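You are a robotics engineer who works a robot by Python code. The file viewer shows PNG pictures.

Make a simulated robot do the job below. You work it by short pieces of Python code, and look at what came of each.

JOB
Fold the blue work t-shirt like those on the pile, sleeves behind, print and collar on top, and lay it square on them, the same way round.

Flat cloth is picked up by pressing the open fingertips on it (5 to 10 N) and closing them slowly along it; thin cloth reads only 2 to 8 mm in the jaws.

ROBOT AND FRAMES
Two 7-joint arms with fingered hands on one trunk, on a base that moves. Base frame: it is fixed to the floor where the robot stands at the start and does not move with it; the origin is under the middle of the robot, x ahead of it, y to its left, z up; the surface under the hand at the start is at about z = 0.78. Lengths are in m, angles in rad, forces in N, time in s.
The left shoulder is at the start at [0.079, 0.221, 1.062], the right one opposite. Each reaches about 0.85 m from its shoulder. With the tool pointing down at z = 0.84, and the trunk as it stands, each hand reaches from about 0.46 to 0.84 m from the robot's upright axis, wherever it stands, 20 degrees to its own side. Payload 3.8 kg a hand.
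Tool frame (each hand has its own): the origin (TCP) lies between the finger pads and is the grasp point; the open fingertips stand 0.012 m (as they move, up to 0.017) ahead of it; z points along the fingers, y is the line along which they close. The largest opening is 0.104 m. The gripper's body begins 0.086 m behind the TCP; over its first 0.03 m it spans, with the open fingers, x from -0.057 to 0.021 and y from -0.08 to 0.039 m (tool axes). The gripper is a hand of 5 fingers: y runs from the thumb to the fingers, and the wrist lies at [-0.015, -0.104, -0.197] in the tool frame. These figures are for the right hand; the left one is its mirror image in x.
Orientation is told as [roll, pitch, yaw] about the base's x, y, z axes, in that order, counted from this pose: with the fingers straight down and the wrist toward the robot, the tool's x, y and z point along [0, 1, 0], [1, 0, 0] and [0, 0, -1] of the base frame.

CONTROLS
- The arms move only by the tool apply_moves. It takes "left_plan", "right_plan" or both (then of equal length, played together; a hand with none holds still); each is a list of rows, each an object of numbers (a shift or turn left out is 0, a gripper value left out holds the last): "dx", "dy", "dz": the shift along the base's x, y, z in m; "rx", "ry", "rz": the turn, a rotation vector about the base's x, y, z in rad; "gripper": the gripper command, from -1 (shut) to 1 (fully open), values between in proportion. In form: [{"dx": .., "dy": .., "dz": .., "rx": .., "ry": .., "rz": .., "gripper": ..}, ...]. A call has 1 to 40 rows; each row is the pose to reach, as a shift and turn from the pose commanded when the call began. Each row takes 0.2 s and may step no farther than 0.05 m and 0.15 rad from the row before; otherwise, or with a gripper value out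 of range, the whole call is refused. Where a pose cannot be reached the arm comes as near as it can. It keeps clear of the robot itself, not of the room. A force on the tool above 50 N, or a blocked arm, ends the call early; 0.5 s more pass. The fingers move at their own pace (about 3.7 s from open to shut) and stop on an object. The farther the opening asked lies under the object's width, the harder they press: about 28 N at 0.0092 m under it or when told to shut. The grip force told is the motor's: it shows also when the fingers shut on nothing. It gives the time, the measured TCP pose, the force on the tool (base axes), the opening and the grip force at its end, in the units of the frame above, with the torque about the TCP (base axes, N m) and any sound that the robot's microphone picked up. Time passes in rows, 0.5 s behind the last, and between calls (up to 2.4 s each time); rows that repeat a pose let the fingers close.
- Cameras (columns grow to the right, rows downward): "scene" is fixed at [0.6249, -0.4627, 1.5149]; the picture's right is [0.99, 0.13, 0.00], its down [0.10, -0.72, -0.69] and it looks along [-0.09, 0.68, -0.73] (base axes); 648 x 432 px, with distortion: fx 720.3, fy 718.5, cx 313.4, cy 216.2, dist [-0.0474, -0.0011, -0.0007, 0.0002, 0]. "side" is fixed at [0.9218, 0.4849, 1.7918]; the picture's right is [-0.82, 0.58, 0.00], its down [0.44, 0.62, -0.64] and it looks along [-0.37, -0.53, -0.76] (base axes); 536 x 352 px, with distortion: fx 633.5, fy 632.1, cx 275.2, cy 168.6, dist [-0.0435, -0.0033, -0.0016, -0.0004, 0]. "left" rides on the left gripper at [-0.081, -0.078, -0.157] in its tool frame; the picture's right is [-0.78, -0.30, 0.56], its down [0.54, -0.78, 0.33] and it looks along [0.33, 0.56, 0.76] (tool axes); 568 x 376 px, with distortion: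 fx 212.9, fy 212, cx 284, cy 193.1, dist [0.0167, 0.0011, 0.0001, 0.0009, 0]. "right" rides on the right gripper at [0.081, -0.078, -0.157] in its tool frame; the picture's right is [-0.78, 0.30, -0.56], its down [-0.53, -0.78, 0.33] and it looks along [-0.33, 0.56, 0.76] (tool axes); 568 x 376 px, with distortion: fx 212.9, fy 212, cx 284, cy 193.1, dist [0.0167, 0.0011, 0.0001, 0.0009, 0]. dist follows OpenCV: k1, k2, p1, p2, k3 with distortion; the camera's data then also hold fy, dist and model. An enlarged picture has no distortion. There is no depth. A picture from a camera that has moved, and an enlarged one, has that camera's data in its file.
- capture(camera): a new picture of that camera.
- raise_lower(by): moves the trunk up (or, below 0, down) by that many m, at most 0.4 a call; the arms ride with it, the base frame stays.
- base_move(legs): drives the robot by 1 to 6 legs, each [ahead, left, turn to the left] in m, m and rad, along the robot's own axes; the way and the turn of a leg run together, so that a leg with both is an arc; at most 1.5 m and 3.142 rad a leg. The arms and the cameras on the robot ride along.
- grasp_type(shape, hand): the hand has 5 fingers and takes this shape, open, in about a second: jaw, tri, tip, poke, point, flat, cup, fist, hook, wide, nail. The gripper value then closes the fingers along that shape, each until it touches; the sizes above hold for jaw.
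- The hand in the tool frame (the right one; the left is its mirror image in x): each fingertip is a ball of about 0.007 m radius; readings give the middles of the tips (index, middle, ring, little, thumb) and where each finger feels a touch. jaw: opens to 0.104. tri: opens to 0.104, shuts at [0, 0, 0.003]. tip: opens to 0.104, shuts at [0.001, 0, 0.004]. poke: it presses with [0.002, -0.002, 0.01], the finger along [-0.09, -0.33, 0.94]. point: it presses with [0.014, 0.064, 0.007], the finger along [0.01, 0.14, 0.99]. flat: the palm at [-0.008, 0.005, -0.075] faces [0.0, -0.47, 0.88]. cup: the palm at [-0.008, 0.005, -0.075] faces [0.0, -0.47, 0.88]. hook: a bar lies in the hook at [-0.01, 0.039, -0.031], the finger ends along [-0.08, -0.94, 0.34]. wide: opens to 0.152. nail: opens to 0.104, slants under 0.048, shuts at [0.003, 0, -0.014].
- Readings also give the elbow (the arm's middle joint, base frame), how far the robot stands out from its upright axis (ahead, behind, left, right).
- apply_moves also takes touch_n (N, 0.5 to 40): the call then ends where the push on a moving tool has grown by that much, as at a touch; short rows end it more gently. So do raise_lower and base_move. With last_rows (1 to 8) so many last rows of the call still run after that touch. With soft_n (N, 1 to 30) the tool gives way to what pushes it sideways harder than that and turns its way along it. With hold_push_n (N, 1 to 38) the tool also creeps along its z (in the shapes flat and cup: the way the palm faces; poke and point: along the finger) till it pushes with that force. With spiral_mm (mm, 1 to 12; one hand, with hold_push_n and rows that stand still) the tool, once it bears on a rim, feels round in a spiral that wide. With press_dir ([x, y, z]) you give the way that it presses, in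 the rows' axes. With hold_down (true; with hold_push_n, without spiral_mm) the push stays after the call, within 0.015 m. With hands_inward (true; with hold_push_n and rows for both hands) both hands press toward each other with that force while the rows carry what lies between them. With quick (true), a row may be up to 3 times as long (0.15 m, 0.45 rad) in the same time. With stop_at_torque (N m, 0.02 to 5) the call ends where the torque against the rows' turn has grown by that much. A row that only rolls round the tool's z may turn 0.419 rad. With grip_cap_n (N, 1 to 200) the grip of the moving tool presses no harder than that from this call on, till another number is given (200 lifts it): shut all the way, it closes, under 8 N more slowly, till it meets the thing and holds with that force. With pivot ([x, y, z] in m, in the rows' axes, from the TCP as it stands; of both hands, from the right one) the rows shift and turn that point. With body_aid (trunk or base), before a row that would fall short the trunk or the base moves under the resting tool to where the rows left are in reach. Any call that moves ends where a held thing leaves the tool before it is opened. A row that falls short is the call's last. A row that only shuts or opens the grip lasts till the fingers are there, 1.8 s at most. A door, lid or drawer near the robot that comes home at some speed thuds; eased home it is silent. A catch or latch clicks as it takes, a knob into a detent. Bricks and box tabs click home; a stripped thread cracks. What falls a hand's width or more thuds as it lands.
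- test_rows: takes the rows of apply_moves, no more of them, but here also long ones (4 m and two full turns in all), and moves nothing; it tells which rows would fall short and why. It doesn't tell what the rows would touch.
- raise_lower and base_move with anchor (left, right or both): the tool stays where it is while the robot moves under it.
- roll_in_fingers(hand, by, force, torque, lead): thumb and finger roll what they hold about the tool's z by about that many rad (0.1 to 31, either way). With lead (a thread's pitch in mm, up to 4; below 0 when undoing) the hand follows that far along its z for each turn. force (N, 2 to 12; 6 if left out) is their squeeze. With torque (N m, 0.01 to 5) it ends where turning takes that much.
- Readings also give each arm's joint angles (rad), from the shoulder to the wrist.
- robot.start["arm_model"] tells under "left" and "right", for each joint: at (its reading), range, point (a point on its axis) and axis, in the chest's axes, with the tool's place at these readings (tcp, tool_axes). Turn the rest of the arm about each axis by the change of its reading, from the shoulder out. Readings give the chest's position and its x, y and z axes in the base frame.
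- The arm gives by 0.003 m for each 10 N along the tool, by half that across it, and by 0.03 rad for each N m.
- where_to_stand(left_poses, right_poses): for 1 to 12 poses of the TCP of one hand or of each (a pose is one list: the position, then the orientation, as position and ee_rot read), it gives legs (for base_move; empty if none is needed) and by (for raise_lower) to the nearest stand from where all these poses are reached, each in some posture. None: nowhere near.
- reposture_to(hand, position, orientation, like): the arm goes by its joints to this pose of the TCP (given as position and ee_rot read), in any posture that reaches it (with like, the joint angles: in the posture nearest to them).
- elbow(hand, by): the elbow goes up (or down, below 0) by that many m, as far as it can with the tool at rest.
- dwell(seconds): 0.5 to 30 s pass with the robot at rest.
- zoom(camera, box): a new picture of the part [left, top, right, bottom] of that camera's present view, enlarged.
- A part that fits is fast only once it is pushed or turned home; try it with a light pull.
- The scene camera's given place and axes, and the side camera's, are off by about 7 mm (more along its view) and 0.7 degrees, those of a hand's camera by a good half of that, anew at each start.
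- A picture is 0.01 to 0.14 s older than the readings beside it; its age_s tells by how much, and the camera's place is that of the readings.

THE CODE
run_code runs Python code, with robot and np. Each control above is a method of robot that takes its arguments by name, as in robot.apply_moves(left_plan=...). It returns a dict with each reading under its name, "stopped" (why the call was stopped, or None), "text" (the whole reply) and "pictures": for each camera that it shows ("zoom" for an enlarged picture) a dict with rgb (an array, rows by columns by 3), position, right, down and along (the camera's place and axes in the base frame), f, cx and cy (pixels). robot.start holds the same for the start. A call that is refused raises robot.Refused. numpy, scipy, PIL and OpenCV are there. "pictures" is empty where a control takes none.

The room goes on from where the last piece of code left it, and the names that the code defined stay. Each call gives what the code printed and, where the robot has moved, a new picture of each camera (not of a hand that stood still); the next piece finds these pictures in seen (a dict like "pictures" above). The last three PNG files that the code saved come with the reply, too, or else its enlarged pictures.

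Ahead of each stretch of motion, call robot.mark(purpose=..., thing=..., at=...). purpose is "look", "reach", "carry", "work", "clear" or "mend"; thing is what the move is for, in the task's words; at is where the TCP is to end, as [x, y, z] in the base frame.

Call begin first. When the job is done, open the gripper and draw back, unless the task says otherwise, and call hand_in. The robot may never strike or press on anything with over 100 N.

Request:
begin()

```text
The code runs in /workdir/runs/start0.
time_s: 0.0
left_position: [0.493, 0.1743, 1.0611]
left_ee_rot: [0.002, -0.005, 0.001]
left_wrist_force: [0.0, 0.0, 0.0]
left_ft_torque: [0.0, 0.0, 0.0]
left_gripper_width: 0.1037
left_finger_force: 0.1
left_shape: jaw
left_fingertips: [[-0.0058, 0.0575, 0.0041], [0.0106, 0.0587, 0.0038], [0.0273, 0.0599, 0.0], [0.0437, 0.0567, -0.0188], [0.0002, -0.0589, 0.0015]]
left_joint angles: [2.014, 0.993, -1.157, 2.077, 1.368, -1.71, 1.019]
left_elbow: [0.2559, 0.4509, 1.1092]
right_position: [0.4335, -0.2078, 1.1048]
right_ee_rot: [-0.003, -0.005, 0.004]
right_wrist_force: [0.0, 0.0, 0.0]
right_ft_torque: [0.0, 0.0, 0.0]
right_gripper_width: 0.1037
right_finger_force: 0.0
right_shape: jaw
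right_fingertips: [[0.0063, 0.0581, 0.0027], [-0.0117, 0.0591, 0.004], [-0.0277, 0.0589, 0.0005], [-0.0433, 0.0564, -0.0199], [0.0009, -0.0591, 0.0014]]
right_joint angles: [2.374, 1.168, -1.34, 2.162, 1.62, -1.71, 0.988]
right_elbow: [0.1961, -0.478, 1.142]
trunk travel left (down, up): [-0.149, 0.307]
robot x, y, heading: [-0.0003, 0.0005, -0.003]
stands out: [0.56, 0.32, 0.53, 0.55]
chest position: [0.0411, -0.0001, 1.0711]
chest axes: [[0.9698, 0.0, -0.2438], [0.0, 1.0, 0.0], [0.2438, 0.0, 0.9698]]
at 0 s; pictures: scene, right, left, side
```

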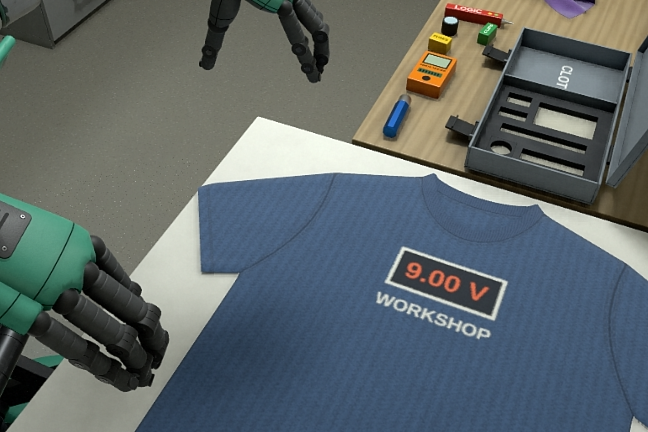

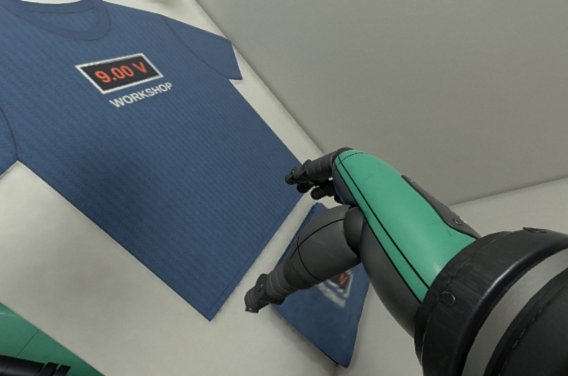

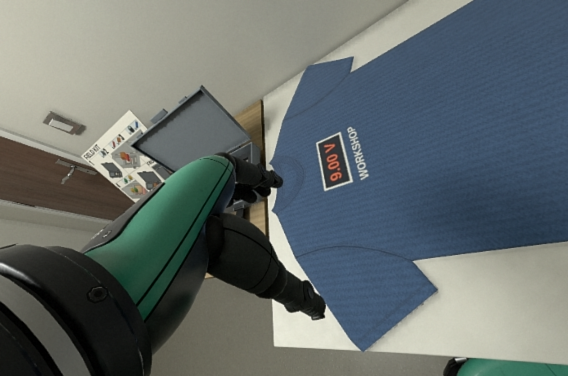

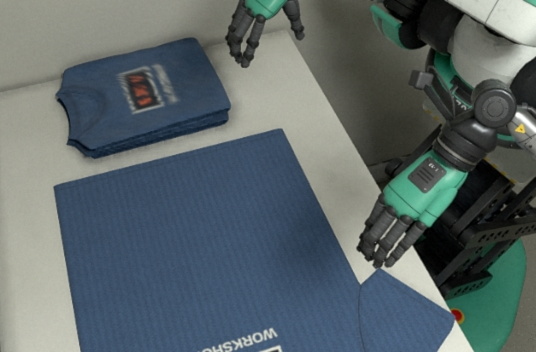

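```python
import cv2, numpy as np
from PIL import Image
print(robot.start.keys())
for k,p in robot.start['pictures'].items():
    print(k,{a:(b if a!='rgb' else b.shape) for a,b in p.items()})
print(robot.start['arm_model'])
def proj(p,P):
    P=np.asarray(P,float)
    d=P-np.array(p['position'])
    x=d@np.array(p['right']);y=d@np.array(p['down']);z=d@np.array(p['along'])
    x=x/z;y=y/z
    dist=p.get('dist')
    if dist is not None:
        k1,k2,p1,p2,k3=dist
        r2=x*x+y*y
        rad=1+k1*r2+k2*r2**2+k3*r2**3
        x,y=x*rad+2*p1*x*y+p2*(r2+2*x*x), y*rad+p1*(r2+2*y*y)+2*p2*x*y
    return np.stack([p['f']*x+p['cx'],p.get('fy',p['f'])*y+p['cy']],-1),z
def ray(p,uv):
    K=np.array([[p['f'],0,p['cx']],[0,p.get('fy',p['f']),p['cy']],[0,0,1.]])
    dist=np.array(p.get('dist') if p.get('dist') is not None else [0,0,0,0,0],float)
    n=cv2.undistortPoints(np.array([[uv]],float),K,dist)[0,0]
    d=n[0]*np.array(p['right'])+n[1]*np.array(p['down'])+np.array(p['along'])
    return np.array(p['position']),d/np.linalg.norm(d)
def onz(p,uv,z=0.78):
    o,d=ray(p,uv); return o+d*(z-o[2])/d[2]
def ortho(p,z=0.78,xr=(0.2,1.2),yr=(-0.8,0.6),res=0.0015,grid=True):
    xs=np.arange(xr[1],xr[0],-res); ys=np.arange(yr[1],yr[0],-res)
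    Y,X=np.meshgrid(ys,xs)
    uv,zz=proj(p,np.stack([X,Y,np.full_like(X,z)],-1))
    uv[zz<0.01]=-10
    im=cv2.remap(p['rgb'],uv[...,0].astype('f'),uv[...,1].astype('f'),cv2.INTER_CUBIC).copy()
    if grid:
        ov=im.copy()
        for x in np.arange(np.ceil(xr[0]*10)/10,xr[1],0.1):
            r=int(round((xr[1]-x)/res)); cv2.line(ov,(0,r),(im.shape[1],r),(255,255,0),1); cv2.putText(im,'%.1f'%x,(2,r-2),0,0.4,(255,0,0),1)
        for y in np.arange(np.ceil(yr[0]*10)/10,yr[1],0.1):
            c=int(round((yr[1]-y)/res)); cv2.line(ov,(c,0),(c,im.shape[0]),(255,255,0),1); cv2.putText(im,'%.1f'%y,(c+2,12),0,0.4,(255,0,0),1)
        im=cv2.addWeighted(im,0.75,ov,0.25,0)
    return im
S=robot.start['pictures']
Image.fromarray(ortho(S['scene'])).save('o_scene.png')
Image.fromarray(ortho(S['side'])).save('o_side.png')
Image.fromarray(np.vstack([ortho(S['left'],res=0.002),ortho(S['right'],res=0.002)])).save('o_h.png')
```

```text
dict_keys(['stopped', 'text', 'time_s', 'left_position', 'left_ee_rot', 'left_wrist_force', 'left_ft_torque', 'left_gripper_width', 'left_finger_force', 'left_shape', 'left_fingertips', 'left_joint angles', 'left_elbow', 'right_position', 'right_ee_rot', 'right_wrist_force', 'right_ft_torque', 'right_gripper_width', 'right_finger_force', 'right_shape', 'right_fingertips', 'right_joint angles', 'right_elbow', 'trunk travel left (down, up)', 'robot x, y, heading', 'stands out', 'chest position', 'chest axes', 'pictures', 'arm_model'])
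scene {'position': array([ 0.6249, -0.4627,  1.5149]), 'right': array([0.9911, 0.1332, 0.    ]), 'down': array([ 0.0968, -0.7202, -0.6869]), 'along': array([-0.0915,  0.6808, -0.7267]), 'f': 720.3, 'cx': 313.4, 'cy': 216.2, 'fy': 718.5, 'dist': array([-0.0474, -0.0011, -0.0007,  0.0002,  0.    ]), 'model': 'radial', 'age_s': 0.025, 'rgb': (432, 648, 3)}
right {'position': array([ 0.3544, -0.1264,  1.2617]), 'right': array([ 0.2961, -0.7743,  0.5593]), 'down': array([-0.7735, -0.5379, -0.3351]), 'along': array([ 0.5603, -0.3334, -0.7583]), 'f': 212.9, 'cx': 284.0, 'cy': 193.1, 'fy': 212.0, 'dist': array([0.0167, 0.0011, 0.0001, 0.0009, 0.    ]), 'model': 'radial', 'age_s': 0.041, 'rgb': (376, 568, 3)}
left {'position': array([0.4144, 0.0926, 1.2174]), 'right': array([-0.293 , -0.7742, -0.5609]), 'down': array([-0.7762,  0.5352, -0.3333]), 'along': array([ 0.5583,  0.3378, -0.7578]), 'f': 212.9, 'cx': 284.0, 'cy': 193.1, 'fy': 212.0, 'dist': array([0.0167, 0.0011, 0.0001, 0.0009, 0.    ]), 'model': 'radial', 'age_s': 0.048, 'rgb': (376, 568, 3)}
side {'position': array([0.9218, 0.4849, 1.7918]), 'right': array([-0.8165,  0.5773,  0.    ]), 'down': array([ 0.4416,  0.6246, -0.6441]), 'along': array([-0.3719, -0.5259, -0.7649]), 'f': 633.5, 'cx': 275.2, 'cy': 168.6, 'fy': 632.1, 'dist': array([-0.0435, -0.0033, -0.0016, -0.0004,  0.    ]), 'model': 'radial', 'age_s': 0.038, 'rgb': (352, 536, 3)}
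{'left': {'at': [2.01359, 0.99274, -1.1575, 2.07764, 1.36781, -1.71112, 1.01945], 'range': [[-1.15192, 2.96706], [-0.40143, 2.56563], [-2.56563, 2.56563], [0.03491, 2.51327], [-2.86234, 2.86234], [-2.00713, 2.00713], [-3.00197, 3.00197]], 'point': [[0.0396, 0.1521, 0.0002], [0.0396, 0.2211, 0.0002], [0.0829, 0.2945, 0.0207], [0.1992, 0.4509, 0.0891], [0.2421, 0.3768, 0.1566], [0.2902, 0.1885, 0.2661], [0.3332, 0.1887, 0.2318]], 'axis': [[0.0, -1.0, 0.0], [-0.4287, 0.0, 0.9035], [-0.4936, -0.8375, -0.2342], [0.6965, -0.2194, -0.6832], [-0.2157, 0.844, -0.491], [-0.5299, -0.5236, -0.6671], [-0.7819, -0.0029, 0.6234]], 'slides': [False, False, False, False, False, False, False], 'tcp': [0.4405, 0.1742, 0.1011], 'tool_axes': [[-0.0021, 1.0, 0.0021], [0.9684, 0.0015, 0.2493], [0.2493, 0.0026, -0.9684]]}, 'right': {'at': [2.37295, 1.16763, -1.33971, 2.16176, 1.61932, -1.71042, 0.98855], 'range': [[-1.15192, 2.96706], [-0.40143, 2.56563], [-2.56563, 2.56563], [0.03491, 2.51327], [-2.86234, 2.86234], [-2.00713, 2.00713], [-3.00197, 3.00197]], 'point': [[0.0396, -0.1521, 0.0002], [0.0396, -0.2211, 0.0002], [0.0635, -0.3017, 0.0249], [0.1328, -0.4784, 0.1063], [0.171, -0.4076, 0.18], [0.2218, -0.2226, 0.2936], [0.2649, -0.2226, 0.2594]], 'axis': [[0.0, -1.0, 0.0], [0.7191, 0.0, -0.6949], [0.2726, -0.9198, 0.2821], [-0.8463, -0.0898, 0.525], [0.2281, 0.8296, 0.5096], [0.5218, -0.5461, 0.6554], [0.7822, -0.0002, -0.623]], 'slides': [False, False, False, False, False, False, False], 'tcp': [0.3722, -0.2078, 0.1287], 'tool_axes': [[-0.0027, 1.0, -0.0037], [0.9683, 0.0036, 0.2498], [0.2498, -0.0029, -0.9683]]}}
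at 0 s; pictures: o_scene.png, o_side.png, o_h.png
```

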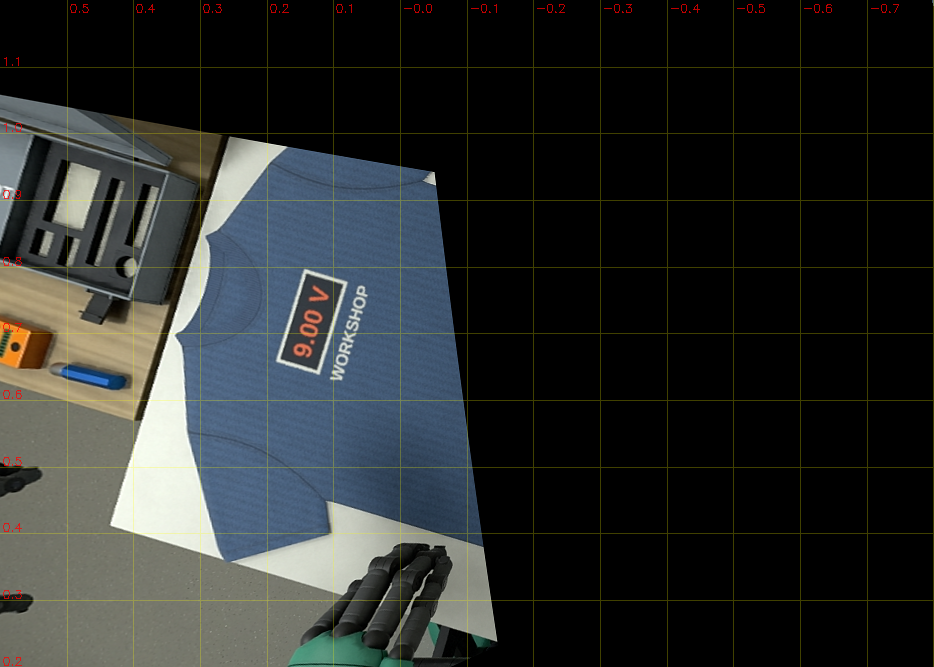

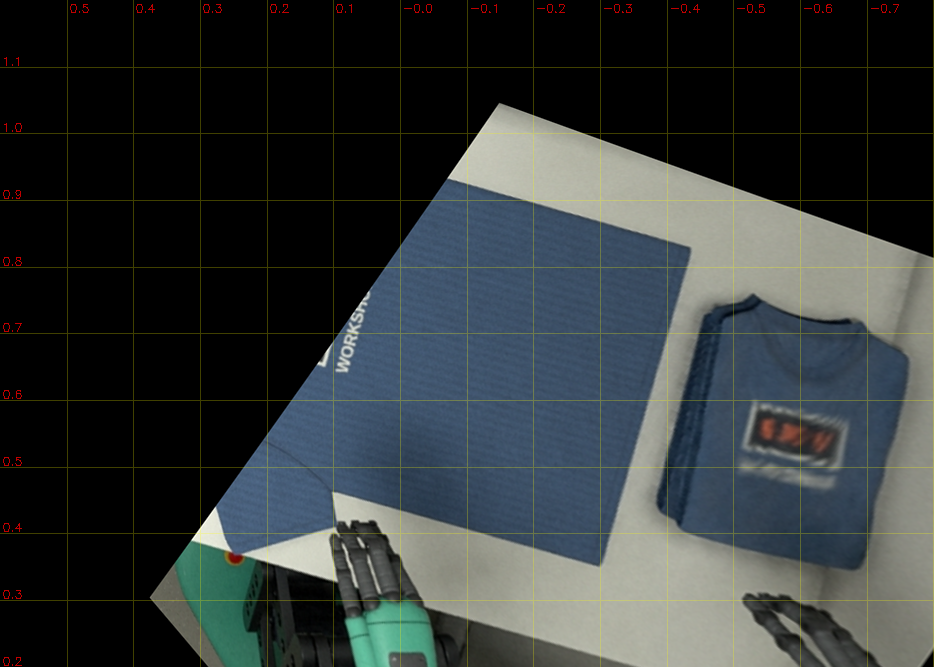

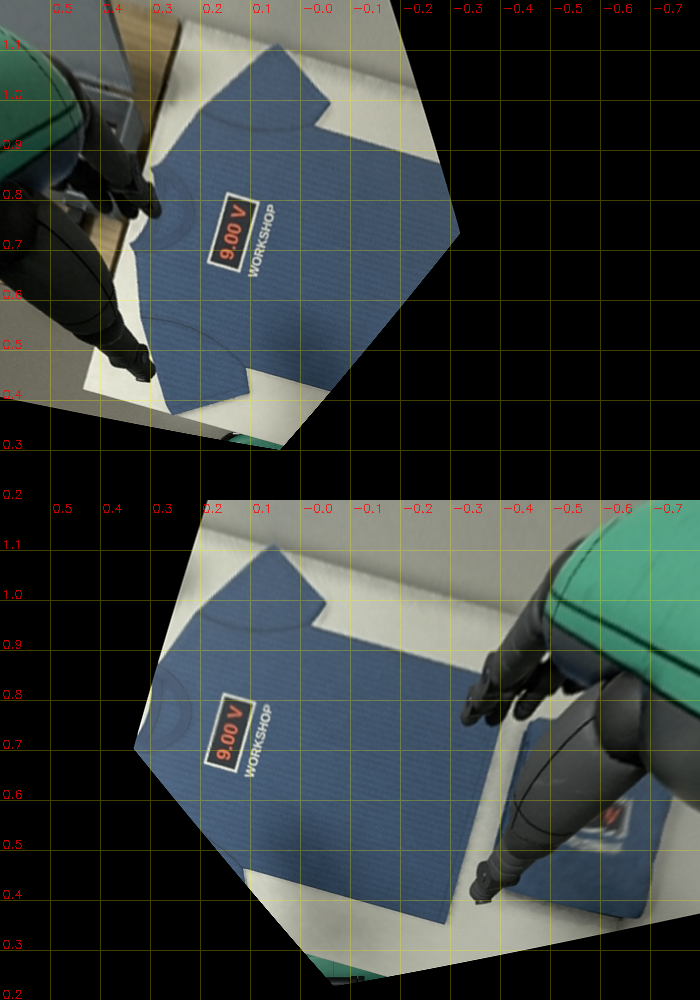

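```python
z1=robot.zoom(camera='side',box=[40,20,250,170])['pictures']['zoom']
z2=robot.zoom(camera='right',box=[250,180,420,376])['pictures']['zoom']
z3=robot.zoom(camera='side',box=[50,80,150,170])['pictures']['zoom']
print(z1['rgb'].shape,z2['rgb'].shape)
```

```text
(351, 536, 3) (377, 568, 3)
at 0 s; pictures: 002_zoom.png, 003_zoom.png, 004_zoom.png
```

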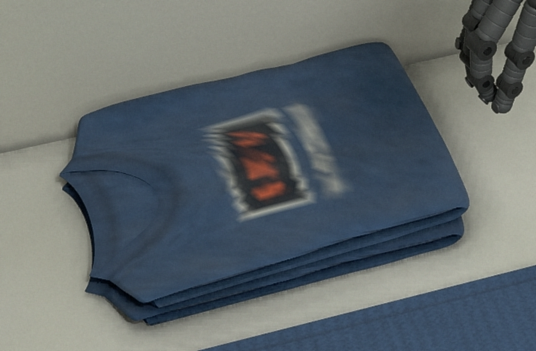

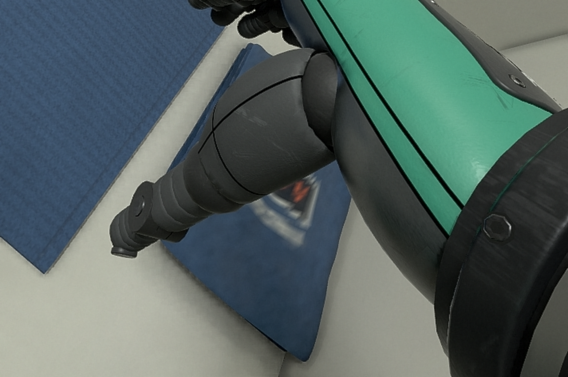

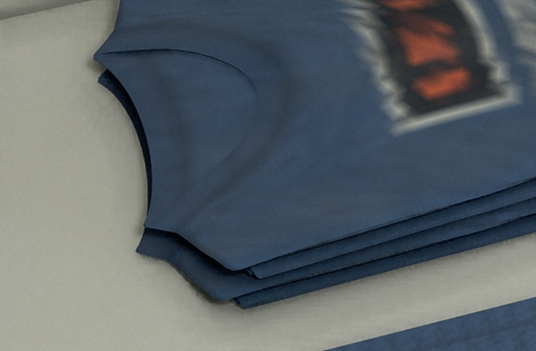

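```python
def up(p,box,s):
    l,t,r,b=box
    im=cv2.resize(p['rgb'][t:b,l:r],None,fx=s,fy=s,interpolation=cv2.INTER_CUBIC)
    return im
Image.fromarray(up(S['side'],(0,0,536,352),2)).save('a.png')
Image.fromarray(up(S['right'],(0,0,568,376),2)).save('b.png')
Image.fromarray(up(S['left'],(0,0,568,376),2)).save('c.png')
```

```text
at 0 s; pictures: a.png, b.png, c.png
```

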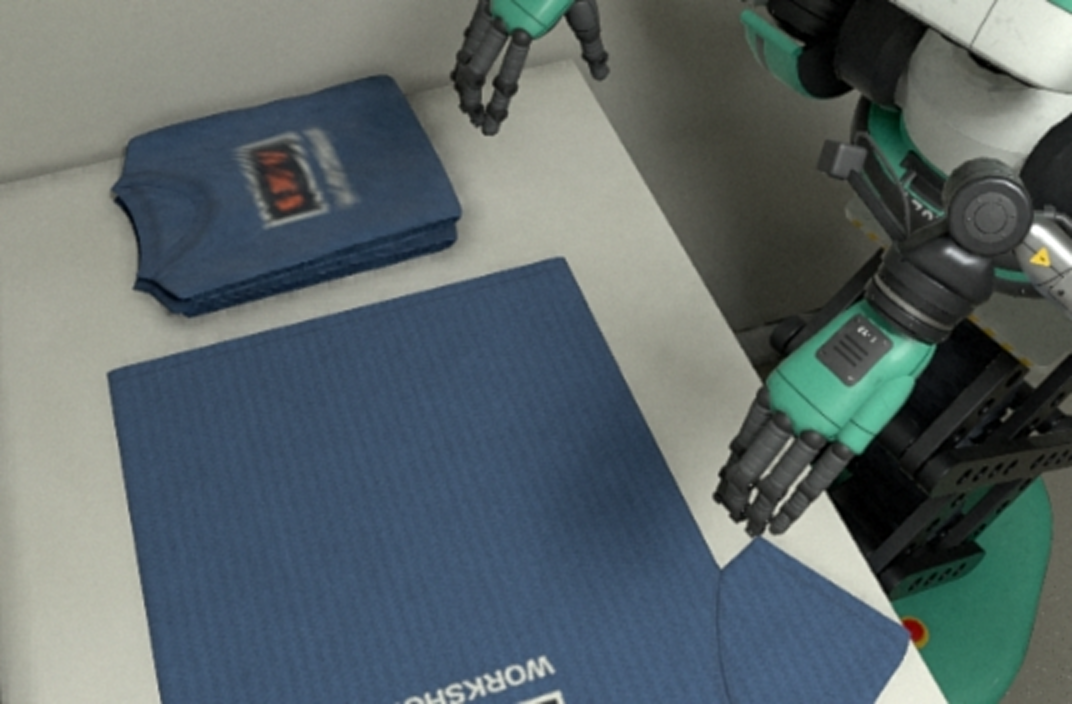

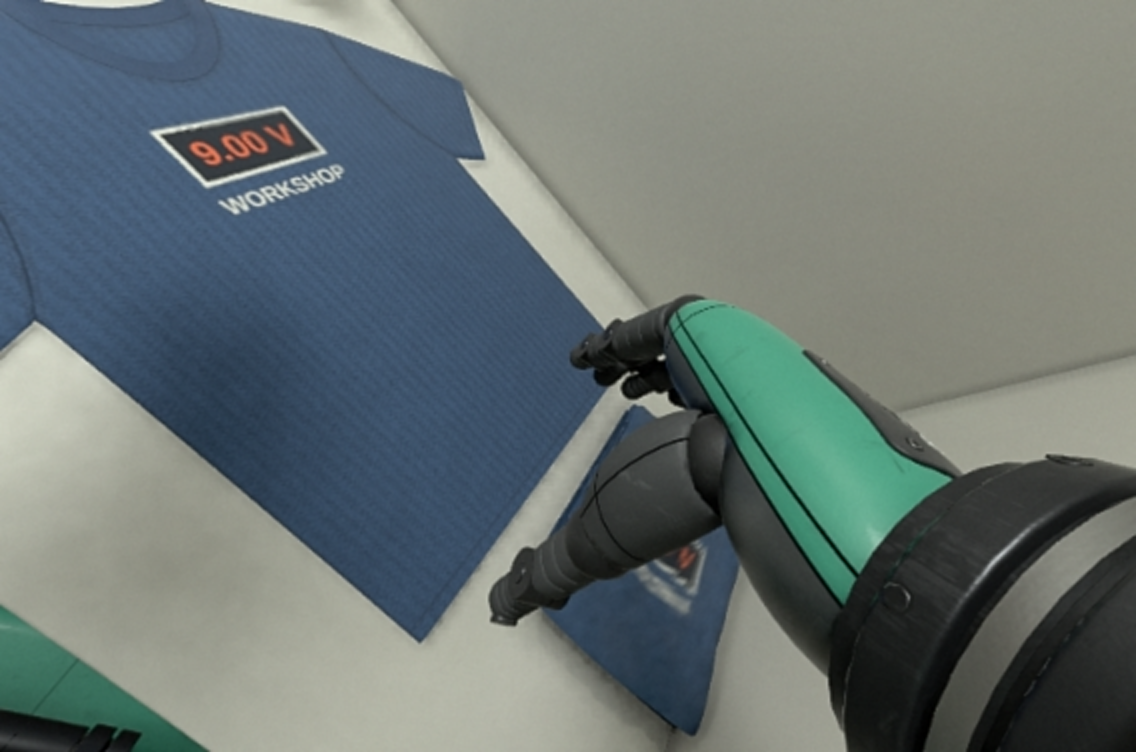

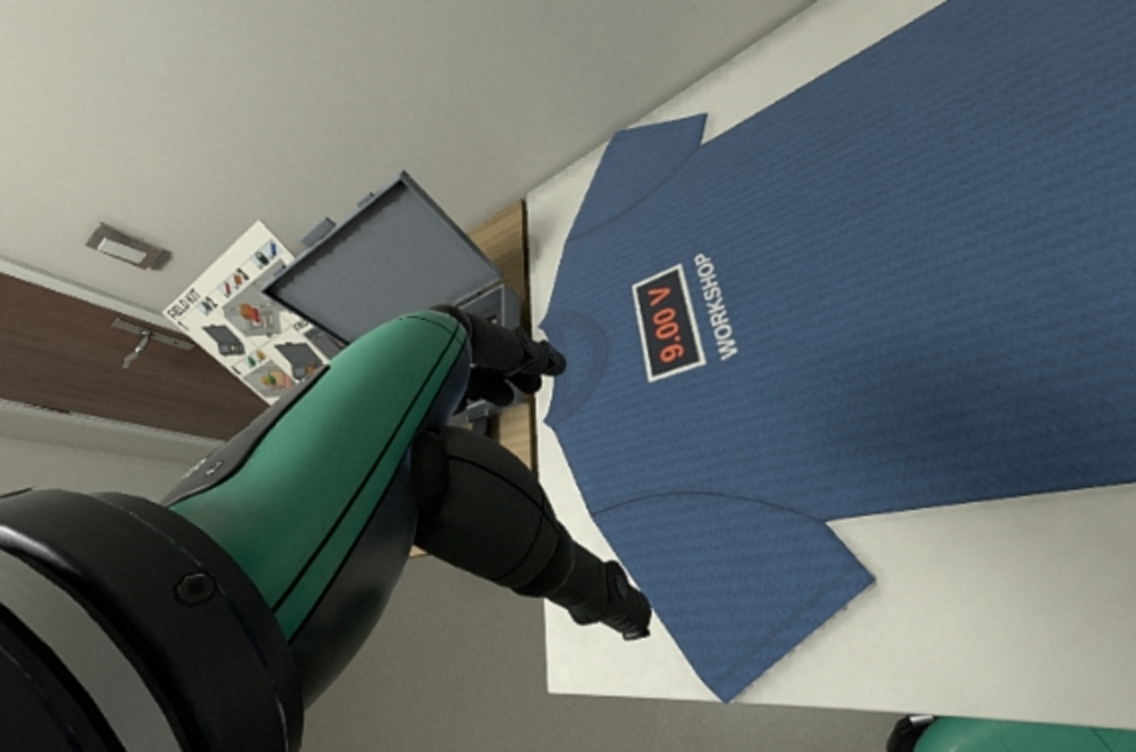

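```python
np.set_printoptions(precision=4,suppress=True,linewidth=160)
h=lambda x,y:((x+0.5)/2-0.5,(y+0.5)/2-0.5)
def tri(obs):
    A=np.zeros((3,3));b=np.zeros(3);R=[]
    for p,uv in obs:
        o,d=ray(p,uv);M=np.eye(3)-np.outer(d,d);A+=M;b+=M@o;R.append((M,o))
    X=np.linalg.solve(A,b)
    return X,[round(float(np.linalg.norm(M@(X-o))),4) for M,o in R]
pts={'hem_near':[('side',h(564,257)),('right',h(421,643))],
'hem_far':[('side',h(108,374))],
'pit_near':[('side',h(721,570)),('right',h(36,321)),('left',h(828,520)),('scene',(240,273))],
'slv_near_lo':[('side',h(757,536)),('left',h(876,580)),('scene',(201.5,273))],
'slv_near_tip':[('side',h(910,637)),('left',h(727,703)),('scene',(198,187))],
'sh_near':[('left',h(592,514)),('scene',(335,173))],
'col_near':[('left',h(544,422)),('scene',(434,173.5))],
'col_far':[('left',h(539,328)),('scene',(538.5,204))],
'sh_far':[('left',h(566,241)),('right',h(327,30)),('scene',(625,262))],
'slv_far_tip':[('left',h(614,132)),('right',h(461,81))],
'slv_far_lo':[('left',h(707,112)),('right',h(485,159))],
'pit_far':[('left',h(701,146)),('right',h(458,159)),('scene',(630,422))],
'tab_nl':[('left',h(548,692)),('scene',(258.5,117))],
'tab_fl':[('left',h(526,197))],
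'tab_nr':[('side',h(571,60))],
'print_tl':[('left',h(649,382)),('right',h(149,131)),('scene',(402,246.5))],
'print_tr':[('left',h(632,284)),('right',h(285,106)),('scene',(508.5,281))],
}
th=np.radians(-15.3)
def T(P,th_=None):
    t=th if th_ is None else th_
    P=np.asarray(P,float);c,s=np.cos(t),np.sin(t)
    return np.stack([c*P[...,0]+s*P[...,1],-s*P[...,0]+c*P[...,1],P[...,2]],-1)
def B(P):
    return T(P,-th)
for k,v in pts.items():
    print(k,[(c,T(onz(S[c],uv))[:2]) for c,uv in v])
    if len(v)>1:
        X,e=tri([(S[c],uv) for c,uv in v]);print('    tri',T(X),e)
print('pile')
for nm,a,b in [('top near right',h(388,76),h(695,735)),('top near left',h(461,212),h(545,612))]:
    X,e=tri([(S['side'],a),(S['right'],b)]);print(nm,T(X),e)
for z in (0.78,0.80,0.82,0.83,0.84):
    print(z,[T(onz(S['side'],h(*q),z))[:2] for q in [(388,76),(461,212),(457,243),(186,299),(187,316),(128,140),(111,190),(138,277),(134,288)]])
print('edges')
for q in [(0,184),(120,157),(410,95),(571,60),(740,345),(945,700)]: print(T(onz(S['side'],h(*q))))
for q in [(395,0),(470,95),(645,305),(0,606),(205,750),(672,735)]: print('r',T(onz(S['right'],h(*q))))
o,d=ray(S['right'],h(1130,357));print(T(o),T(d))
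```

```text
hem_near [('side', array([ 0.4168, -0.1946])), ('right', array([ 0.4159, -0.1862]))]
    tri [ 0.4175 -0.1855  0.7876] [0.0028, 0.0028]
hem_far [('side', array([ 0.9134, -0.1986]))]
pit_near [('side', array([0.4195, 0.2222])), ('right', array([0.4174, 0.2321])), ('left', array([0.4208, 0.2252])), ('scene', array([0.4055, 0.2265]))]
    tri [0.4169 0.2242 0.7886] [0.0054, 0.0029, 0.003, 0.0085]
slv_near_lo [('side', array([0.3732, 0.2011])), ('left', array([0.3731, 0.2076])), ('scene', array([0.3591, 0.2067]))]
    tri [0.3706 0.2041 0.787 ] [0.0049, 0.0042, 0.008]
slv_near_tip [('side', array([0.292 , 0.3405])), ('left', array([0.2903, 0.3434])), ('scene', array([0.2756, 0.3467]))]
    tri [0.2888 0.3407 0.7863] [0.0057, 0.0028, 0.0083]
sh_near [('left', array([0.4631, 0.4552])), ('scene', array([0.4489, 0.4525]))]
    tri [0.4569 0.4405 0.7974] [0.0045, 0.0045]
col_near [('left', array([0.5958, 0.516 ])), ('scene', array([0.5851, 0.5091]))]
    tri [0.5879 0.5039 0.7901] [0.0041, 0.0041]
col_far [('left', array([0.751 , 0.5154])), ('scene', array([0.7416, 0.5062]))]
    tri [0.7428 0.5066 0.7853] [0.0043, 0.0043]
sh_far [('left', array([0.8912, 0.4523])), ('right', array([0.894 , 0.4562])), ('scene', array([0.8701, 0.4427]))]
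    tri [0.8703 0.4368 0.7962] [0.0054, 0.0043, 0.0075]
slv_far_tip [('left', array([1.0632, 0.3402])), ('right', array([1.0602, 0.3446]))]
    tri [1.0454 0.3365 0.7909] [0.0004, 0.0004]
slv_far_lo [('left', array([0.9764, 0.2035])), ('right', array([0.9737, 0.2117]))]
    tri [0.9528 0.2033 0.797 ] [0.0001, 0.0001]
pit_far [('left', array([0.9208, 0.2242])), ('right', array([0.9239, 0.228 ])), ('scene', array([0.9032, 0.204 ]))]
    tri [0.9087 0.2174 0.7852] [0.0073, 0.0079, 0.0148]
tab_nl [('left', array([0.2931, 0.5306])), ('scene', array([0.2859, 0.5273]))]
    tri [0.2936 0.519  0.791 ] [0.0032, 0.0032]
tab_fl [('left', array([1.0505, 0.5279]))]
tab_nr [('side', array([ 0.2866, -0.5197]))]
print_tl [('left', array([0.6013, 0.3584])), ('right', array([0.5993, 0.3651])), ('scene', array([0.5862, 0.3529]))]
    tri [0.5907 0.3489 0.795 ] [0.0042, 0.0031, 0.0072]
print_tr [('left', array([0.7507, 0.3569])), ('right', array([0.7473, 0.3635])), ('scene', array([0.7324, 0.3501]))]
    tri [0.7344 0.3476 0.7943] [0.0045, 0.0033, 0.0077]
pile
top near right [ 0.5231 -0.529   0.8095] [0.0014, 0.0014]
top near left [ 0.5087 -0.274   0.8061] [0.0009, 0.0009]
0.78 [array([ 0.5159, -0.5685]), array([ 0.5025, -0.3012]), array([ 0.5214, -0.2555]), array([ 0.8204, -0.2748]), array([ 0.8235, -0.2501]), array([ 0.8441, -0.5585]), array([ 0.8749, -0.4762]), array([ 0.8647, -0.3253]), array([ 0.8712, -0.3103])]
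0.8 [array([ 0.5208, -0.5432]), array([ 0.5076, -0.2812]), array([ 0.5261, -0.2364]), array([ 0.8193, -0.2553]), array([ 0.8222, -0.2311]), array([ 0.8424, -0.5334]), array([ 0.8726, -0.4527]), array([ 0.8627, -0.3048]), array([ 0.869 , -0.2901])]
0.82 [array([ 0.5256, -0.5179]), array([ 0.5127, -0.2612]), array([ 0.5309, -0.2173]), array([ 0.8181, -0.2358]), array([ 0.821 , -0.2121]), array([ 0.8408, -0.5083]), array([ 0.8704, -0.4292]), array([ 0.8606, -0.2843]), array([ 0.8668, -0.2699])]
0.83 [array([ 0.5281, -0.5053]), array([ 0.5152, -0.2512]), array([ 0.5332, -0.2078]), array([ 0.8175, -0.2261]), array([ 0.8204, -0.2026]), array([ 0.84  , -0.4957]), array([ 0.8692, -0.4175]), array([ 0.8596, -0.2741]), array([ 0.8657, -0.2598])]
0.84 [array([ 0.5305, -0.4926]), array([ 0.5178, -0.2412]), array([ 0.5356, -0.1982]), array([ 0.8169, -0.2164]), array([ 0.8198, -0.1931]), array([ 0.8392, -0.4832]), array([ 0.8681, -0.4058]), array([ 0.8586, -0.2638]), array([ 0.8646, -0.2497])]
edges
[ 0.9974 -0.5321  0.78  ]
[ 0.8573 -0.5307  0.78  ]
[ 0.5    -0.5225  0.78  ]
[ 0.2866 -0.5197  0.78  ]
[ 0.2888 -0.0133  0.78  ]
[0.2938 0.4025 0.78  ]
r [1.0627 0.4967 0.78  ]
r [1.0543 0.3179 0.78  ]
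r [ 1.0509 -0.1538  0.78  ]
r [0.2855 0.0678 0.78  ]
r [ 0.2837 -0.0989  0.78  ]
r [ 0.5127 -0.5229  0.78  ]
[ 0.3752 -0.0284  1.2617] [ 0.7979 -0.6026 -0.0135]
at 0 s; pictures: none, as the robot has not moved
```

```python
from scipy.spatial.transform import Rotation as Rot
from scipy.optimize import least_squares
R0=np.array([[0,1,0],[1,0,0],[0,0,-1.]]).T
def Rtool(rpy): return Rot.from_euler('xyz',rpy).as_matrix()@R0
AM=robot.start['arm_model']
def fk(hand,q):
    m=AM[hand];R=np.eye(3);t=np.zeros(3);P=[]
    for i in range(7):
        p=np.array(m['point'][i]);a=np.array(m['axis'][i]);a=a/np.linalg.norm(a)
        P.append(R@p+t)
        Ri=Rot.from_rotvec(a*(q[i]-m['at'][i])).as_matrix()
        t=t+R@(p-Ri@p);R=R@Ri
    return R@np.array(m['tcp'])+t,R@np.array(m['tool_axes']).T,np.array(P)
def pose(v,u,z,yaw=0,pitch=0,roll=0):
    return list(B([v,u,z]))+[np.radians(roll),np.radians(pitch),th+np.radians(yaw)]
for v in (0.796,):
    r=robot.where_to_stand(left_poses=[pose(v,0.45,0.785),pose(0.54,0.45,1.05),pose(0.536,0.45,0.785)],right_poses=[pose(v,-0.155,0.785),pose(0.54,-0.155,1.05),pose(0.536,-0.155,0.785)])
    print(r)
# equivalent test in the present stand
st=robot.start
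def row_to(st,hand,pos,rpy):
    d=np.array(pos)-np.array(st[hand+'_position'])
    rv=Rot.from_matrix(Rtool(rpy)@Rtool(st[hand+'_ee_rot']).T).as_rotvec()
    return dict(dx=d[0],dy=d[1],dz=d[2],rx=rv[0],ry=rv[1],rz=rv[2])
for x in (0.74,0.76,0.78,0.80,0.82):
    r=robot.test_rows(left_plan=[row_to(st,'left',[x,0.30,0.78],[0,0,0])],right_plan=[row_to(st,'right',[x,-0.30,0.78],[0,0,0])])
    print(x,r)
z=robot.zoom(camera='side',box=[340,0,536,200])
z=robot.zoom(camera='side',box=[340,150,536,352])
```

```text
{'stopped': None, 'text': 'legs: [[0.15, 0.0, 0.0], [0.0, 0.0, -0.524]]\nby: 0.0', 'legs': [[0.15, 0.0, 0.0], [0.0, 0.0, -0.524]], 'by': 0.0, 'pictures': {}}
0.74 {'stopped': None, 'text': 'every row is in reach\nleft fingertips at the last pose, as now bent (base frame): [[0.798, 0.294, 0.778], [0.799, 0.311, 0.777], [0.8, 0.328, 0.781], [0.797, 0.343, 0.8], [0.681, 0.3, 0.779]]\nright fingertips at the last pose, as now bent (base frame): [[0.798, -0.294, 0.777], [0.799, -0.311, 0.776], [0.799, -0.328, 0.78], [0.797, -0.343, 0.799], [0.681, -0.3, 0.778]]', 'every row is in reach': '', 'left fingertips at the last pose, as now bent (base frame)': [[0.798, 0.294, 0.778], [0.799, 0.311, 0.777], [0.8, 0.328, 0.781], [0.797, 0.343, 0.8], [0.681, 0.3, 0.779]], 'right fingertips at the last pose, as now bent (base frame)': [[0.798, -0.294, 0.777], [0.799, -0.311, 0.776], [0.799, -0.328, 0.78], [0.797, -0.343, 0.799], [0.681, -0.3, 0.778]], 'pictures': {}}
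0.76 {'stopped': None, 'text': 'every row is in reach\nleft fingertips at the last pose, as now bent (base frame): [[0.818, 0.294, 0.778], [0.819, 0.311, 0.777], [0.82, 0.328, 0.781], [0.817, 0.343, 0.8], [0.701, 0.3, 0.779]]\nright fingertips at the last pose, as now bent (base frame): [[0.818, -0.294, 0.777], [0.819, -0.311, 0.776], [0.819, -0.328, 0.78], [0.817, -0.343, 0.799], [0.701, -0.3, 0.778]]', 'every row is in reach': '', 'left fingertips at the last pose, as now bent (base frame)': [[0.818, 0.294, 0.778], [0.819, 0.311, 0.777], [0.82, 0.328, 0.781], [0.817, 0.343, 0.8], [0.701, 0.3, 0.779]], 'right fingertips at the last pose, as now bent (base frame)': [[0.818, -0.294, 0.777], [0.819, -0.311, 0.776], [0.819, -0.328, 0.78], [0.817, -0.343, 0.799], [0.701, -0.3, 0.778]], 'pictures': {}}
0.78 {'stopped': None, 'text': 'every row is in reach\nleft fingertips at the last pose, as now bent (base frame): [[0.838, 0.294, 0.778], [0.839, 0.311, 0.777], [0.84, 0.328, 0.781], [0.837, 0.343, 0.8], [0.721, 0.3, 0.779]]\nright fingertips at the last pose, as now bent (base frame): [[0.838, -0.294, 0.777], [0.839, -0.311, 0.776], [0.839, -0.328, 0.78], [0.837, -0.343, 0.799], [0.721, -0.3, 0.778]]', 'every row is in reach': '', 'left fingertips at the last pose, as now bent (base frame)': [[0.838, 0.294, 0.778], [0.839, 0.311, 0.777], [0.84, 0.328, 0.781], [0.837, 0.343, 0.8], [0.721, 0.3, 0.779]], 'right fingertips at the last pose, as now bent (base frame)': [[0.838, -0.294, 0.777], [0.839, -0.311, 0.776], [0.839, -0.328, 0.78], [0.837, -0.343, 0.799], [0.721, -0.3, 0.778]], 'pictures': {}}
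0.8 {'stopped': None, 'text': 'left hand would fall short: row 1 (row 1: the arm is stretched; short by 0.007 m and 0.0 rad; the last pose is in reach with the trunk moved by -0.1 m; with body_aid the robot looks for a place from which the rows are in reach)\nright hand would fall short: row 1 (row 1: the arm is stretched; short by 0.007 m and 0.0 rad; the last pose is in reach with the trunk moved by -0.1 m; with body_aid the robot looks for a place from which the rows are in reach)\nleft fingertips at the last pose, as now bent (base frame): [[0.858, 0.294, 0.778], [0.859, 0.311, 0.777], [0.86, 0.328, 0.781], [0.857, 0.343, 0.8], [0.741, 0.3, 0.779]]\nright fingertips at the last pose, as now bent (base frame): [[0.858, -0.294, 0.777], [0.859, -0.311, 0.776], [0.859, -0.328, 0.78], [0.857, -0.343, 0.799], [0.741, -0.3, 0.778]]', 'left hand would fall short': 'row 1 (row 1: the arm is stretched; short by 0.007 m and 0.0 rad; the last pose is in reach with the trunk moved by -0.1 m; with body_aid the robot looks for a place from which the rows are in reach)', 'right hand would fall short': 'row 1 (row 1: the arm is stretched; short by 0.007 m and 0.0 rad; the last pose is in reach with the trunk moved by -0.1 m; with body_aid the robot looks for a place from which the rows are in reach)', 'left fingertips at the last pose, as now bent (base frame)': [[0.858, 0.294, 0.778], [0.859, 0.311, 0.777], [0.86, 0.328, 0.781], [0.857, 0.343, 0.8], [0.741, 0.3, 0.779]], 'right fingertips at the last pose, as now bent (base frame)': [[0.858, -0.294, 0.777], [0.859, -0.311, 0.776], [0.859, -0.328, 0.78], [0.857, -0.343, 0.799], [0.741, -0.3, 0.778]], 'pictures': {}}
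0.82 {'stopped': None, 'text': 'left hand would fall short: row 1 (row 1: the arm is stretched; short by 0.031 m and 0.0 rad; the last pose is in reach with the trunk moved by -0.05 m; with body_aid the robot looks for a place from which the rows are in reach)\nright hand would fall short: row 1 (row 1: the arm is stretched; short by 0.03 m and 0.0 rad; the last pose is in reach with the trunk moved by -0.05 m; with body_aid the robot looks for a place from which the rows are in reach)\nleft fingertips at the last pose, as now bent (base frame): [[0.878, 0.294, 0.778], [0.879, 0.311, 0.777], [0.88, 0.328, 0.781], [0.877, 0.343, 0.8], [0.761, 0.3, 0.779]]\nright fingertips at the last pose, as now bent (base frame): [[0.878, -0.294, 0.777], [0.879, -0.311, 0.776], [0.879, -0.328, 0.78], [0.877, -0.343, 0.799], [0.761, -0.3, 0.778]]', 'left hand would fall short': 'row 1 (row 1: the arm is stretched; short by 0.031 m and 0.0 rad; the last pose is in reach with the trunk moved by -0.05 m; with body_aid the robot looks for a place from which the rows are in reach)', 'right hand would fall short': 'row 1 (row 1: the arm is stretched; short by 0.03 m and 0.0 rad; the last pose is in reach with the trunk moved by -0.05 m; with body_aid the robot looks for a place from which the rows are in reach)', 'left fingertips at the last pose, as now bent (base frame)': [[0.878, 0.294, 0.778], [0.879, 0.311, 0.777], [0.88, 0.328, 0.781], [0.877, 0.343, 0.8], [0.761, 0.3, 0.779]], 'right fingertips at the last pose, as now bent (base frame)': [[0.878, -0.294, 0.777], [0.879, -0.311, 0.776], [0.879, -0.328, 0.78], [0.877, -0.343, 0.799], [0.761, -0.3, 0.778]], 'pictures': {}}
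at 0 s; pictures: scene, side, 011_zoom.png, 012_zoom.png
```

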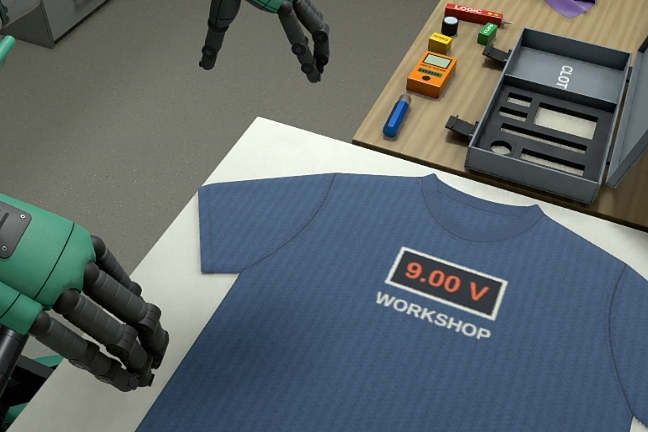

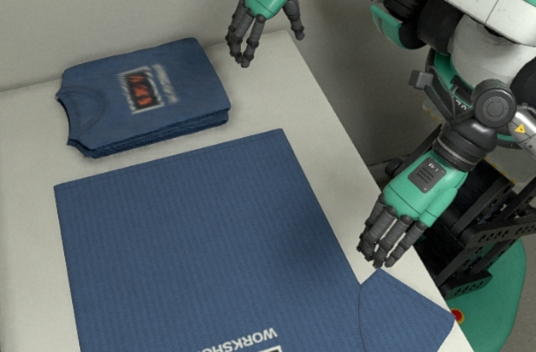

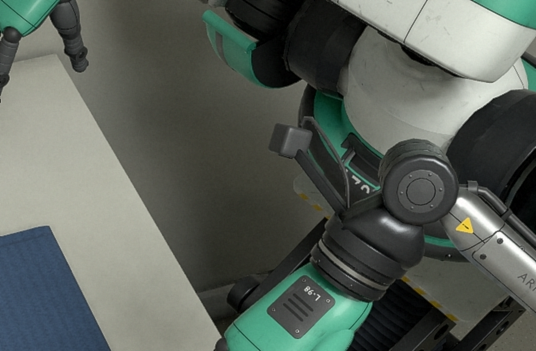

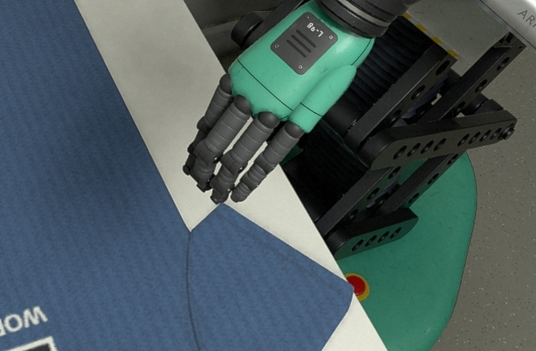

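```python
ST=dict(robot.start)
def upd(r,show=True):
    for k,v in r.items():
        if k not in('pictures',): ST[k]=v
    if show:
        print('t',r.get('time_s'),'stopped',r.get('stopped'))
        for hnd in('left','right'):
            if hnd+'_position' in r:
                e=np.degrees(r[hnd+'_ee_rot']);e[2]-=np.degrees(th)
                print(hnd,'T',T(r[hnd+'_position']),'rpy',e.round(1),'F',r.get(hnd+'_wrist_force'),'w',r.get(hnd+'_gripper_width'),'g',r.get(hnd+'_finger_force'),'elbow',T(r[hnd+'_elbow']))
        b=ST['robot x, y, heading'];print('base',T([b[0],b[1],0])[:2],round(np.degrees(b[2]-th),1),'out',ST['stands out'],'chest',T(ST['chest position']))
    return r
def leg_to(v,u,hd):
    x,y,a=ST['robot x, y, heading'];P=B([v,u,0]);phi=th+np.radians(hd)-a
    d=np.array([[np.cos(a),np.sin(a)],[-np.sin(a),np.cos(a)]])@(P[:2]-[x,y])
    if abs(phi)>1e-4:
        V=np.array([[np.sin(phi),-(1-np.cos(phi))],[1-np.cos(phi),np.sin(phi)]])/phi
        d=np.linalg.solve(V,d)
    return [float(d[0]),float(d[1]),float(phi)]
leg=leg_to(0.04,0.148,0);print(leg)
robot.mark(purpose='reach',thing='blue work t-shirt',at=list(B([0.796,0.45,0.785])))
r=upd(robot.base_move(legs=[leg]))
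print(r['text'])
```

```text
[0.05967159983621948, 0.14140208573287394, -0.26403537555513246]
t 2.0 stopped None
left T [0.5322 0.3214 1.0617] rpy [ 0.2 -0.3  0.3] F [0.2, 0.0, -0.1] w 0.1037 g 0.0 elbow [0.2947 0.5981 1.109 ]
right T [ 0.4735 -0.061   1.1046] rpy [-0.1 -0.3  0.4] F [0.0, 0.0, -0.2] w 0.1037 g 0.1 elbow [ 0.2371 -0.3322  1.142 ]
base [0.041 0.144] 0.2 out [0.56, 0.37, 0.53, 0.55] chest [0.0804 0.1457 1.071 ]
time_s: 2.0
left_position: [0.5982, 0.1696, 1.0617]
left_ee_rot: [0.004, -0.005, -0.262]
left_wrist_force: [0.2, 0.0, -0.1]
left_ft_torque: [0.0, 0.01, -0.01]
left_gripper_width: 0.1037
left_finger_force: 0.0
left_shape: jaw
left_fingertips: [[-0.0058, 0.0575, 0.0041], [0.0106, 0.0587, 0.0038], [0.0273, 0.0599, 0.0], [0.0437, 0.0567, -0.0188], [0.0002, -0.0589, 0.0015]]
left_joint angles: [2.014, 0.993, -1.157, 2.077, 1.368, -1.71, 1.019]
left_elbow: [0.4421, 0.4991, 1.109]
right_position: [0.4406, -0.1838, 1.1046]
right_ee_rot: [-0.002, -0.005, -0.26]
right_wrist_force: [0.0, 0.0, -0.2]
right_ft_torque: [0.0, -0.01, 0.0]
right_gripper_width: 0.1037
right_finger_force: 0.1
right_shape: jaw
right_fingertips: [[0.0063, 0.0581, 0.0027], [-0.0117, 0.0591, 0.004], [-0.0277, 0.0589, 0.0005], [-0.0433, 0.0564, -0.0199], [0.0009, -0.0591, 0.0014]]
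right_joint angles: [2.374, 1.168, -1.34, 2.162, 1.62, -1.71, 0.988]
right_elbow: [0.141, -0.383, 1.142]
trunk travel left (down, up): [-0.149, 0.307]
robot x, y, heading: [0.0775, 0.1281, -0.263]
stands out: [0.56, 0.37, 0.53, 0.55]
chest position: [0.116, 0.1193, 1.071]
chest axes: [[0.9363, -0.253, -0.2434], [0.261, 0.9653, 0.0006], [0.2348, -0.064, 0.9699]]
at 2 s; pictures: scene, right, left, side
```

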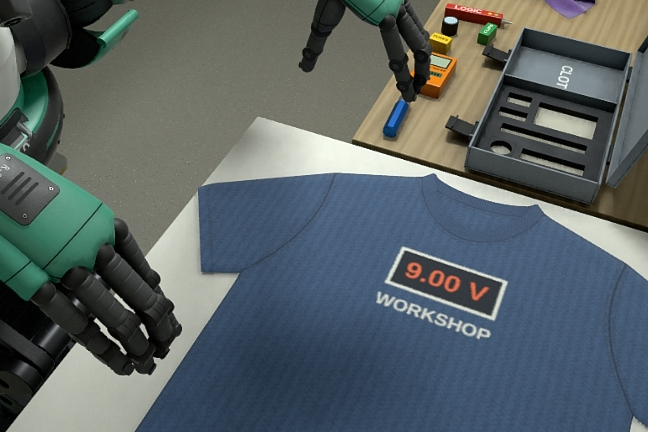

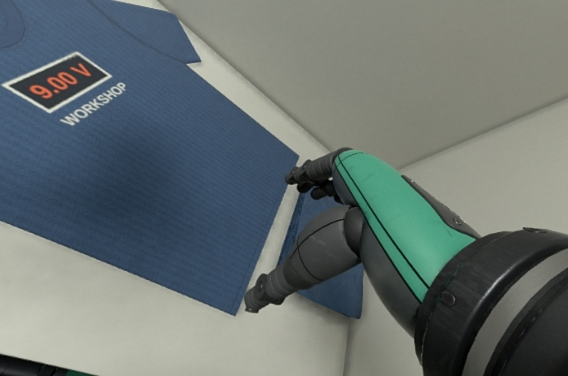

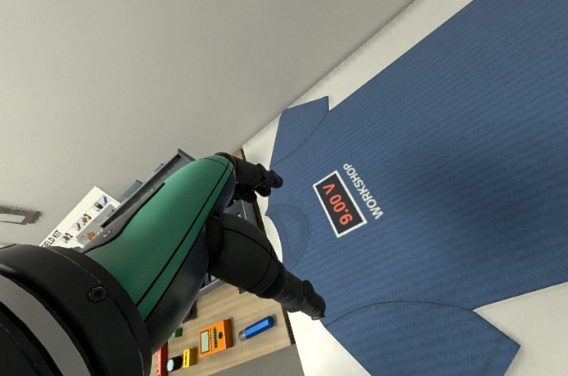

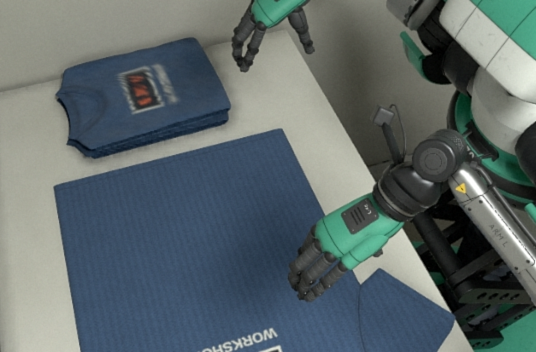

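```python
from scipy.spatial.transform import Slerp
from scipy.interpolate import PchipInterpolator
S2=dict(seen)
def RT(yaw=0,pitch=0,roll=0):
    # orientation in the table frame, degrees
    return Rot.from_euler('z',th).as_matrix()@Rot.from_euler('xyz',np.radians([roll,pitch,yaw])).as_matrix()@R0
def cur(hand):
    p=T(ST[hand+'_position']);e=np.degrees(ST[hand+'_ee_rot'])
    return np.array([p[0],p[1],p[2],e[2]-np.degrees(th),e[1],e[0]])
def rows_abs(hand,W,g=None):
    # W: n x 6 (v,u,z,yaw,pitch,roll)
    p0=np.array(ST[hand+'_position']);Rc=Rtool(ST[hand+'_ee_rot']);out=[]
    for i,w in enumerate(W):
        d=B(w[:3])-p0;rv=Rot.from_matrix(RT(*w[3:6])@Rc.T).as_rotvec()
        r=dict(dx=float(d[0]),dy=float(d[1]),dz=float(d[2]),rx=float(rv[0]),ry=float(rv[1]),rz=float(rv[2]))
        if g is not None:
            gi=g[i] if np.ndim(g) else g
            if gi is not None: r['gripper']=float(gi)
        out.append(r)
    return out
def ease(n,a=0.25):
    # trapezoid speed profile, n values ending at 1
    t=(np.arange(n)+0.5)/n;v=np.minimum(1,np.minimum(t,1-t)/a+0.15);s=np.cumsum(v);return s/s[-1]
def path(hand,way,n,knots=None,a=0.25,s=None):
    P=np.array([cur(hand)]+[list(w)+[0]*(6-len(w)) for w in way],float)
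    if knots is None:
        d=np.linalg.norm(np.diff(P[:,:3],axis=0),axis=1)+1e-6;knots=np.r_[0,np.cumsum(d)]/d.sum()
    f=PchipInterpolator(knots,P)
    return f(ease(n,a) if s is None else s)
def short(r):
    return '\n'.join(l for l in r['text'].split('\n') if 'fingertips' not in l)
def orthoT(p,z=0.783,vr=(0.2,1.1),ur=(-0.6,0.6),res=0.0015,grid=0.1):
    vs=np.arange(vr[1],vr[0],-res); us=np.arange(ur[1],ur[0],-res)
    U,V=np.meshgrid(us,vs)
    P=B(np.stack([V,U,np.full_like(V,z)],-1))
    uv,zz=proj(p,P)
    d=P-np.array(p['position']);rr=np.hypot(d@p['right'],d@p['down'])/np.maximum(zz,1e-6)
    uv[(zz<0.01)|(rr>2.0)]=-10
    im=cv2.remap(p['rgb'],uv[...,0].astype('f'),uv[...,1].astype('f'),cv2.INTER_CUBIC).copy()
    if grid:
        ov=im.copy()
        for x in np.arange(np.ceil(vr[0]/grid)*grid,vr[1],grid):
            r=int(round((vr[1]-x)/res)); cv2.line(ov,(0,r),(im.shape[1],r),(255,255,0),1)
        for y in np.arange(np.ceil(ur[0]/grid)*grid,ur[1],grid):
            c=int(round((ur[1]-y)/res)); cv2.line(ov,(c,0),(c,im.shape[0]),(255,255,0),1)
        im=cv2.addWeighted(im,0.78,ov,0.22,0)
        for x in np.arange(np.ceil(vr[0]/grid)*grid,vr[1],grid):
            r=int(round((vr[1]-x)/res)); cv2.putText(im,'%.2f'%x,(2,r-2),0,0.38,(255,60,60),1)
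        for y in np.arange(np.ceil(ur[0]/grid)*grid,ur[1],grid):
            c=int(round((ur[1]-y)/res)); cv2.putText(im,'%.2f'%y,(c+2,12),0,0.38,(255,60,60),1)
    return im
n=14
WL=path('left',[[0.796,0.45,0.825]],n);WR=path('right',[[0.796,-0.155,0.825]],n)
g=np.linspace(0.9,0.15,n)
L=rows_abs('left',WL,g);Rr=rows_abs('right',WR,g)
t=robot.test_rows(left_plan=L,right_plan=Rr);print(short(t))
if 'every row' in t['text']:
    r=upd(robot.apply_moves(left_plan=L,right_plan=Rr))
    print(r['left_fingertips'],r['right_fingertips'])
    P=r['pictures']
    Image.fromarray(np.vstack([orthoT(P['left'],vr=(0.4,1.1),ur=(-0.4,0.6)),orthoT(P['right'],vr=(0.4,1.1),ur=(-0.4,0.6))])).save('a.png')
```

```text
every row is in reach
t 6.0 stopped None
left T [0.7961 0.45   0.8246] rpy [ 0.  -0.1 -0.2] F [0.1, 0.1, -0.1] w 0.0601 g 0.0 elbow [0.3662 0.5189 1.0221]
right T [ 0.7964 -0.155   0.8263] rpy [-0.2 -0.1 -0.1] F [0.0, -0.1, 0.1] w 0.0596 g 0.0 elbow [ 0.3685 -0.229   1.0471]
base [0.041 0.144] 0.2 out [0.82, 0.37, 0.44, 0.44] chest [0.0803 0.1462 1.0721]
[[-0.0066, 0.0381, 0.0046], [0.0109, 0.0375, 0.0047], [0.0271, 0.0376, 0.0001], [0.0413, 0.0393, -0.0117], [-0.0002, -0.0373, 0.0036]] [[0.0063, 0.0371, 0.0041], [-0.0115, 0.0369, 0.0041], [-0.0274, 0.0376, -0.0004], [-0.0416, 0.0391, -0.0114], [-0.0001, -0.0381, 0.0028]]
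Traceback (most recent call last):
  File "code7", line 62, in <module>
    Image.fromarray(np.vstack([orthoT(P['left'],vr=(0.4,1.1),ur=(-0.4,0.6)),orthoT(P['right'],vr=(0.4,1.1),ur=(-0.4,0.6))])).save('a.png')
                                      ~^^^^^^^^
KeyError: 'left'
at 6 s; pictures: scene, right, left, side
```

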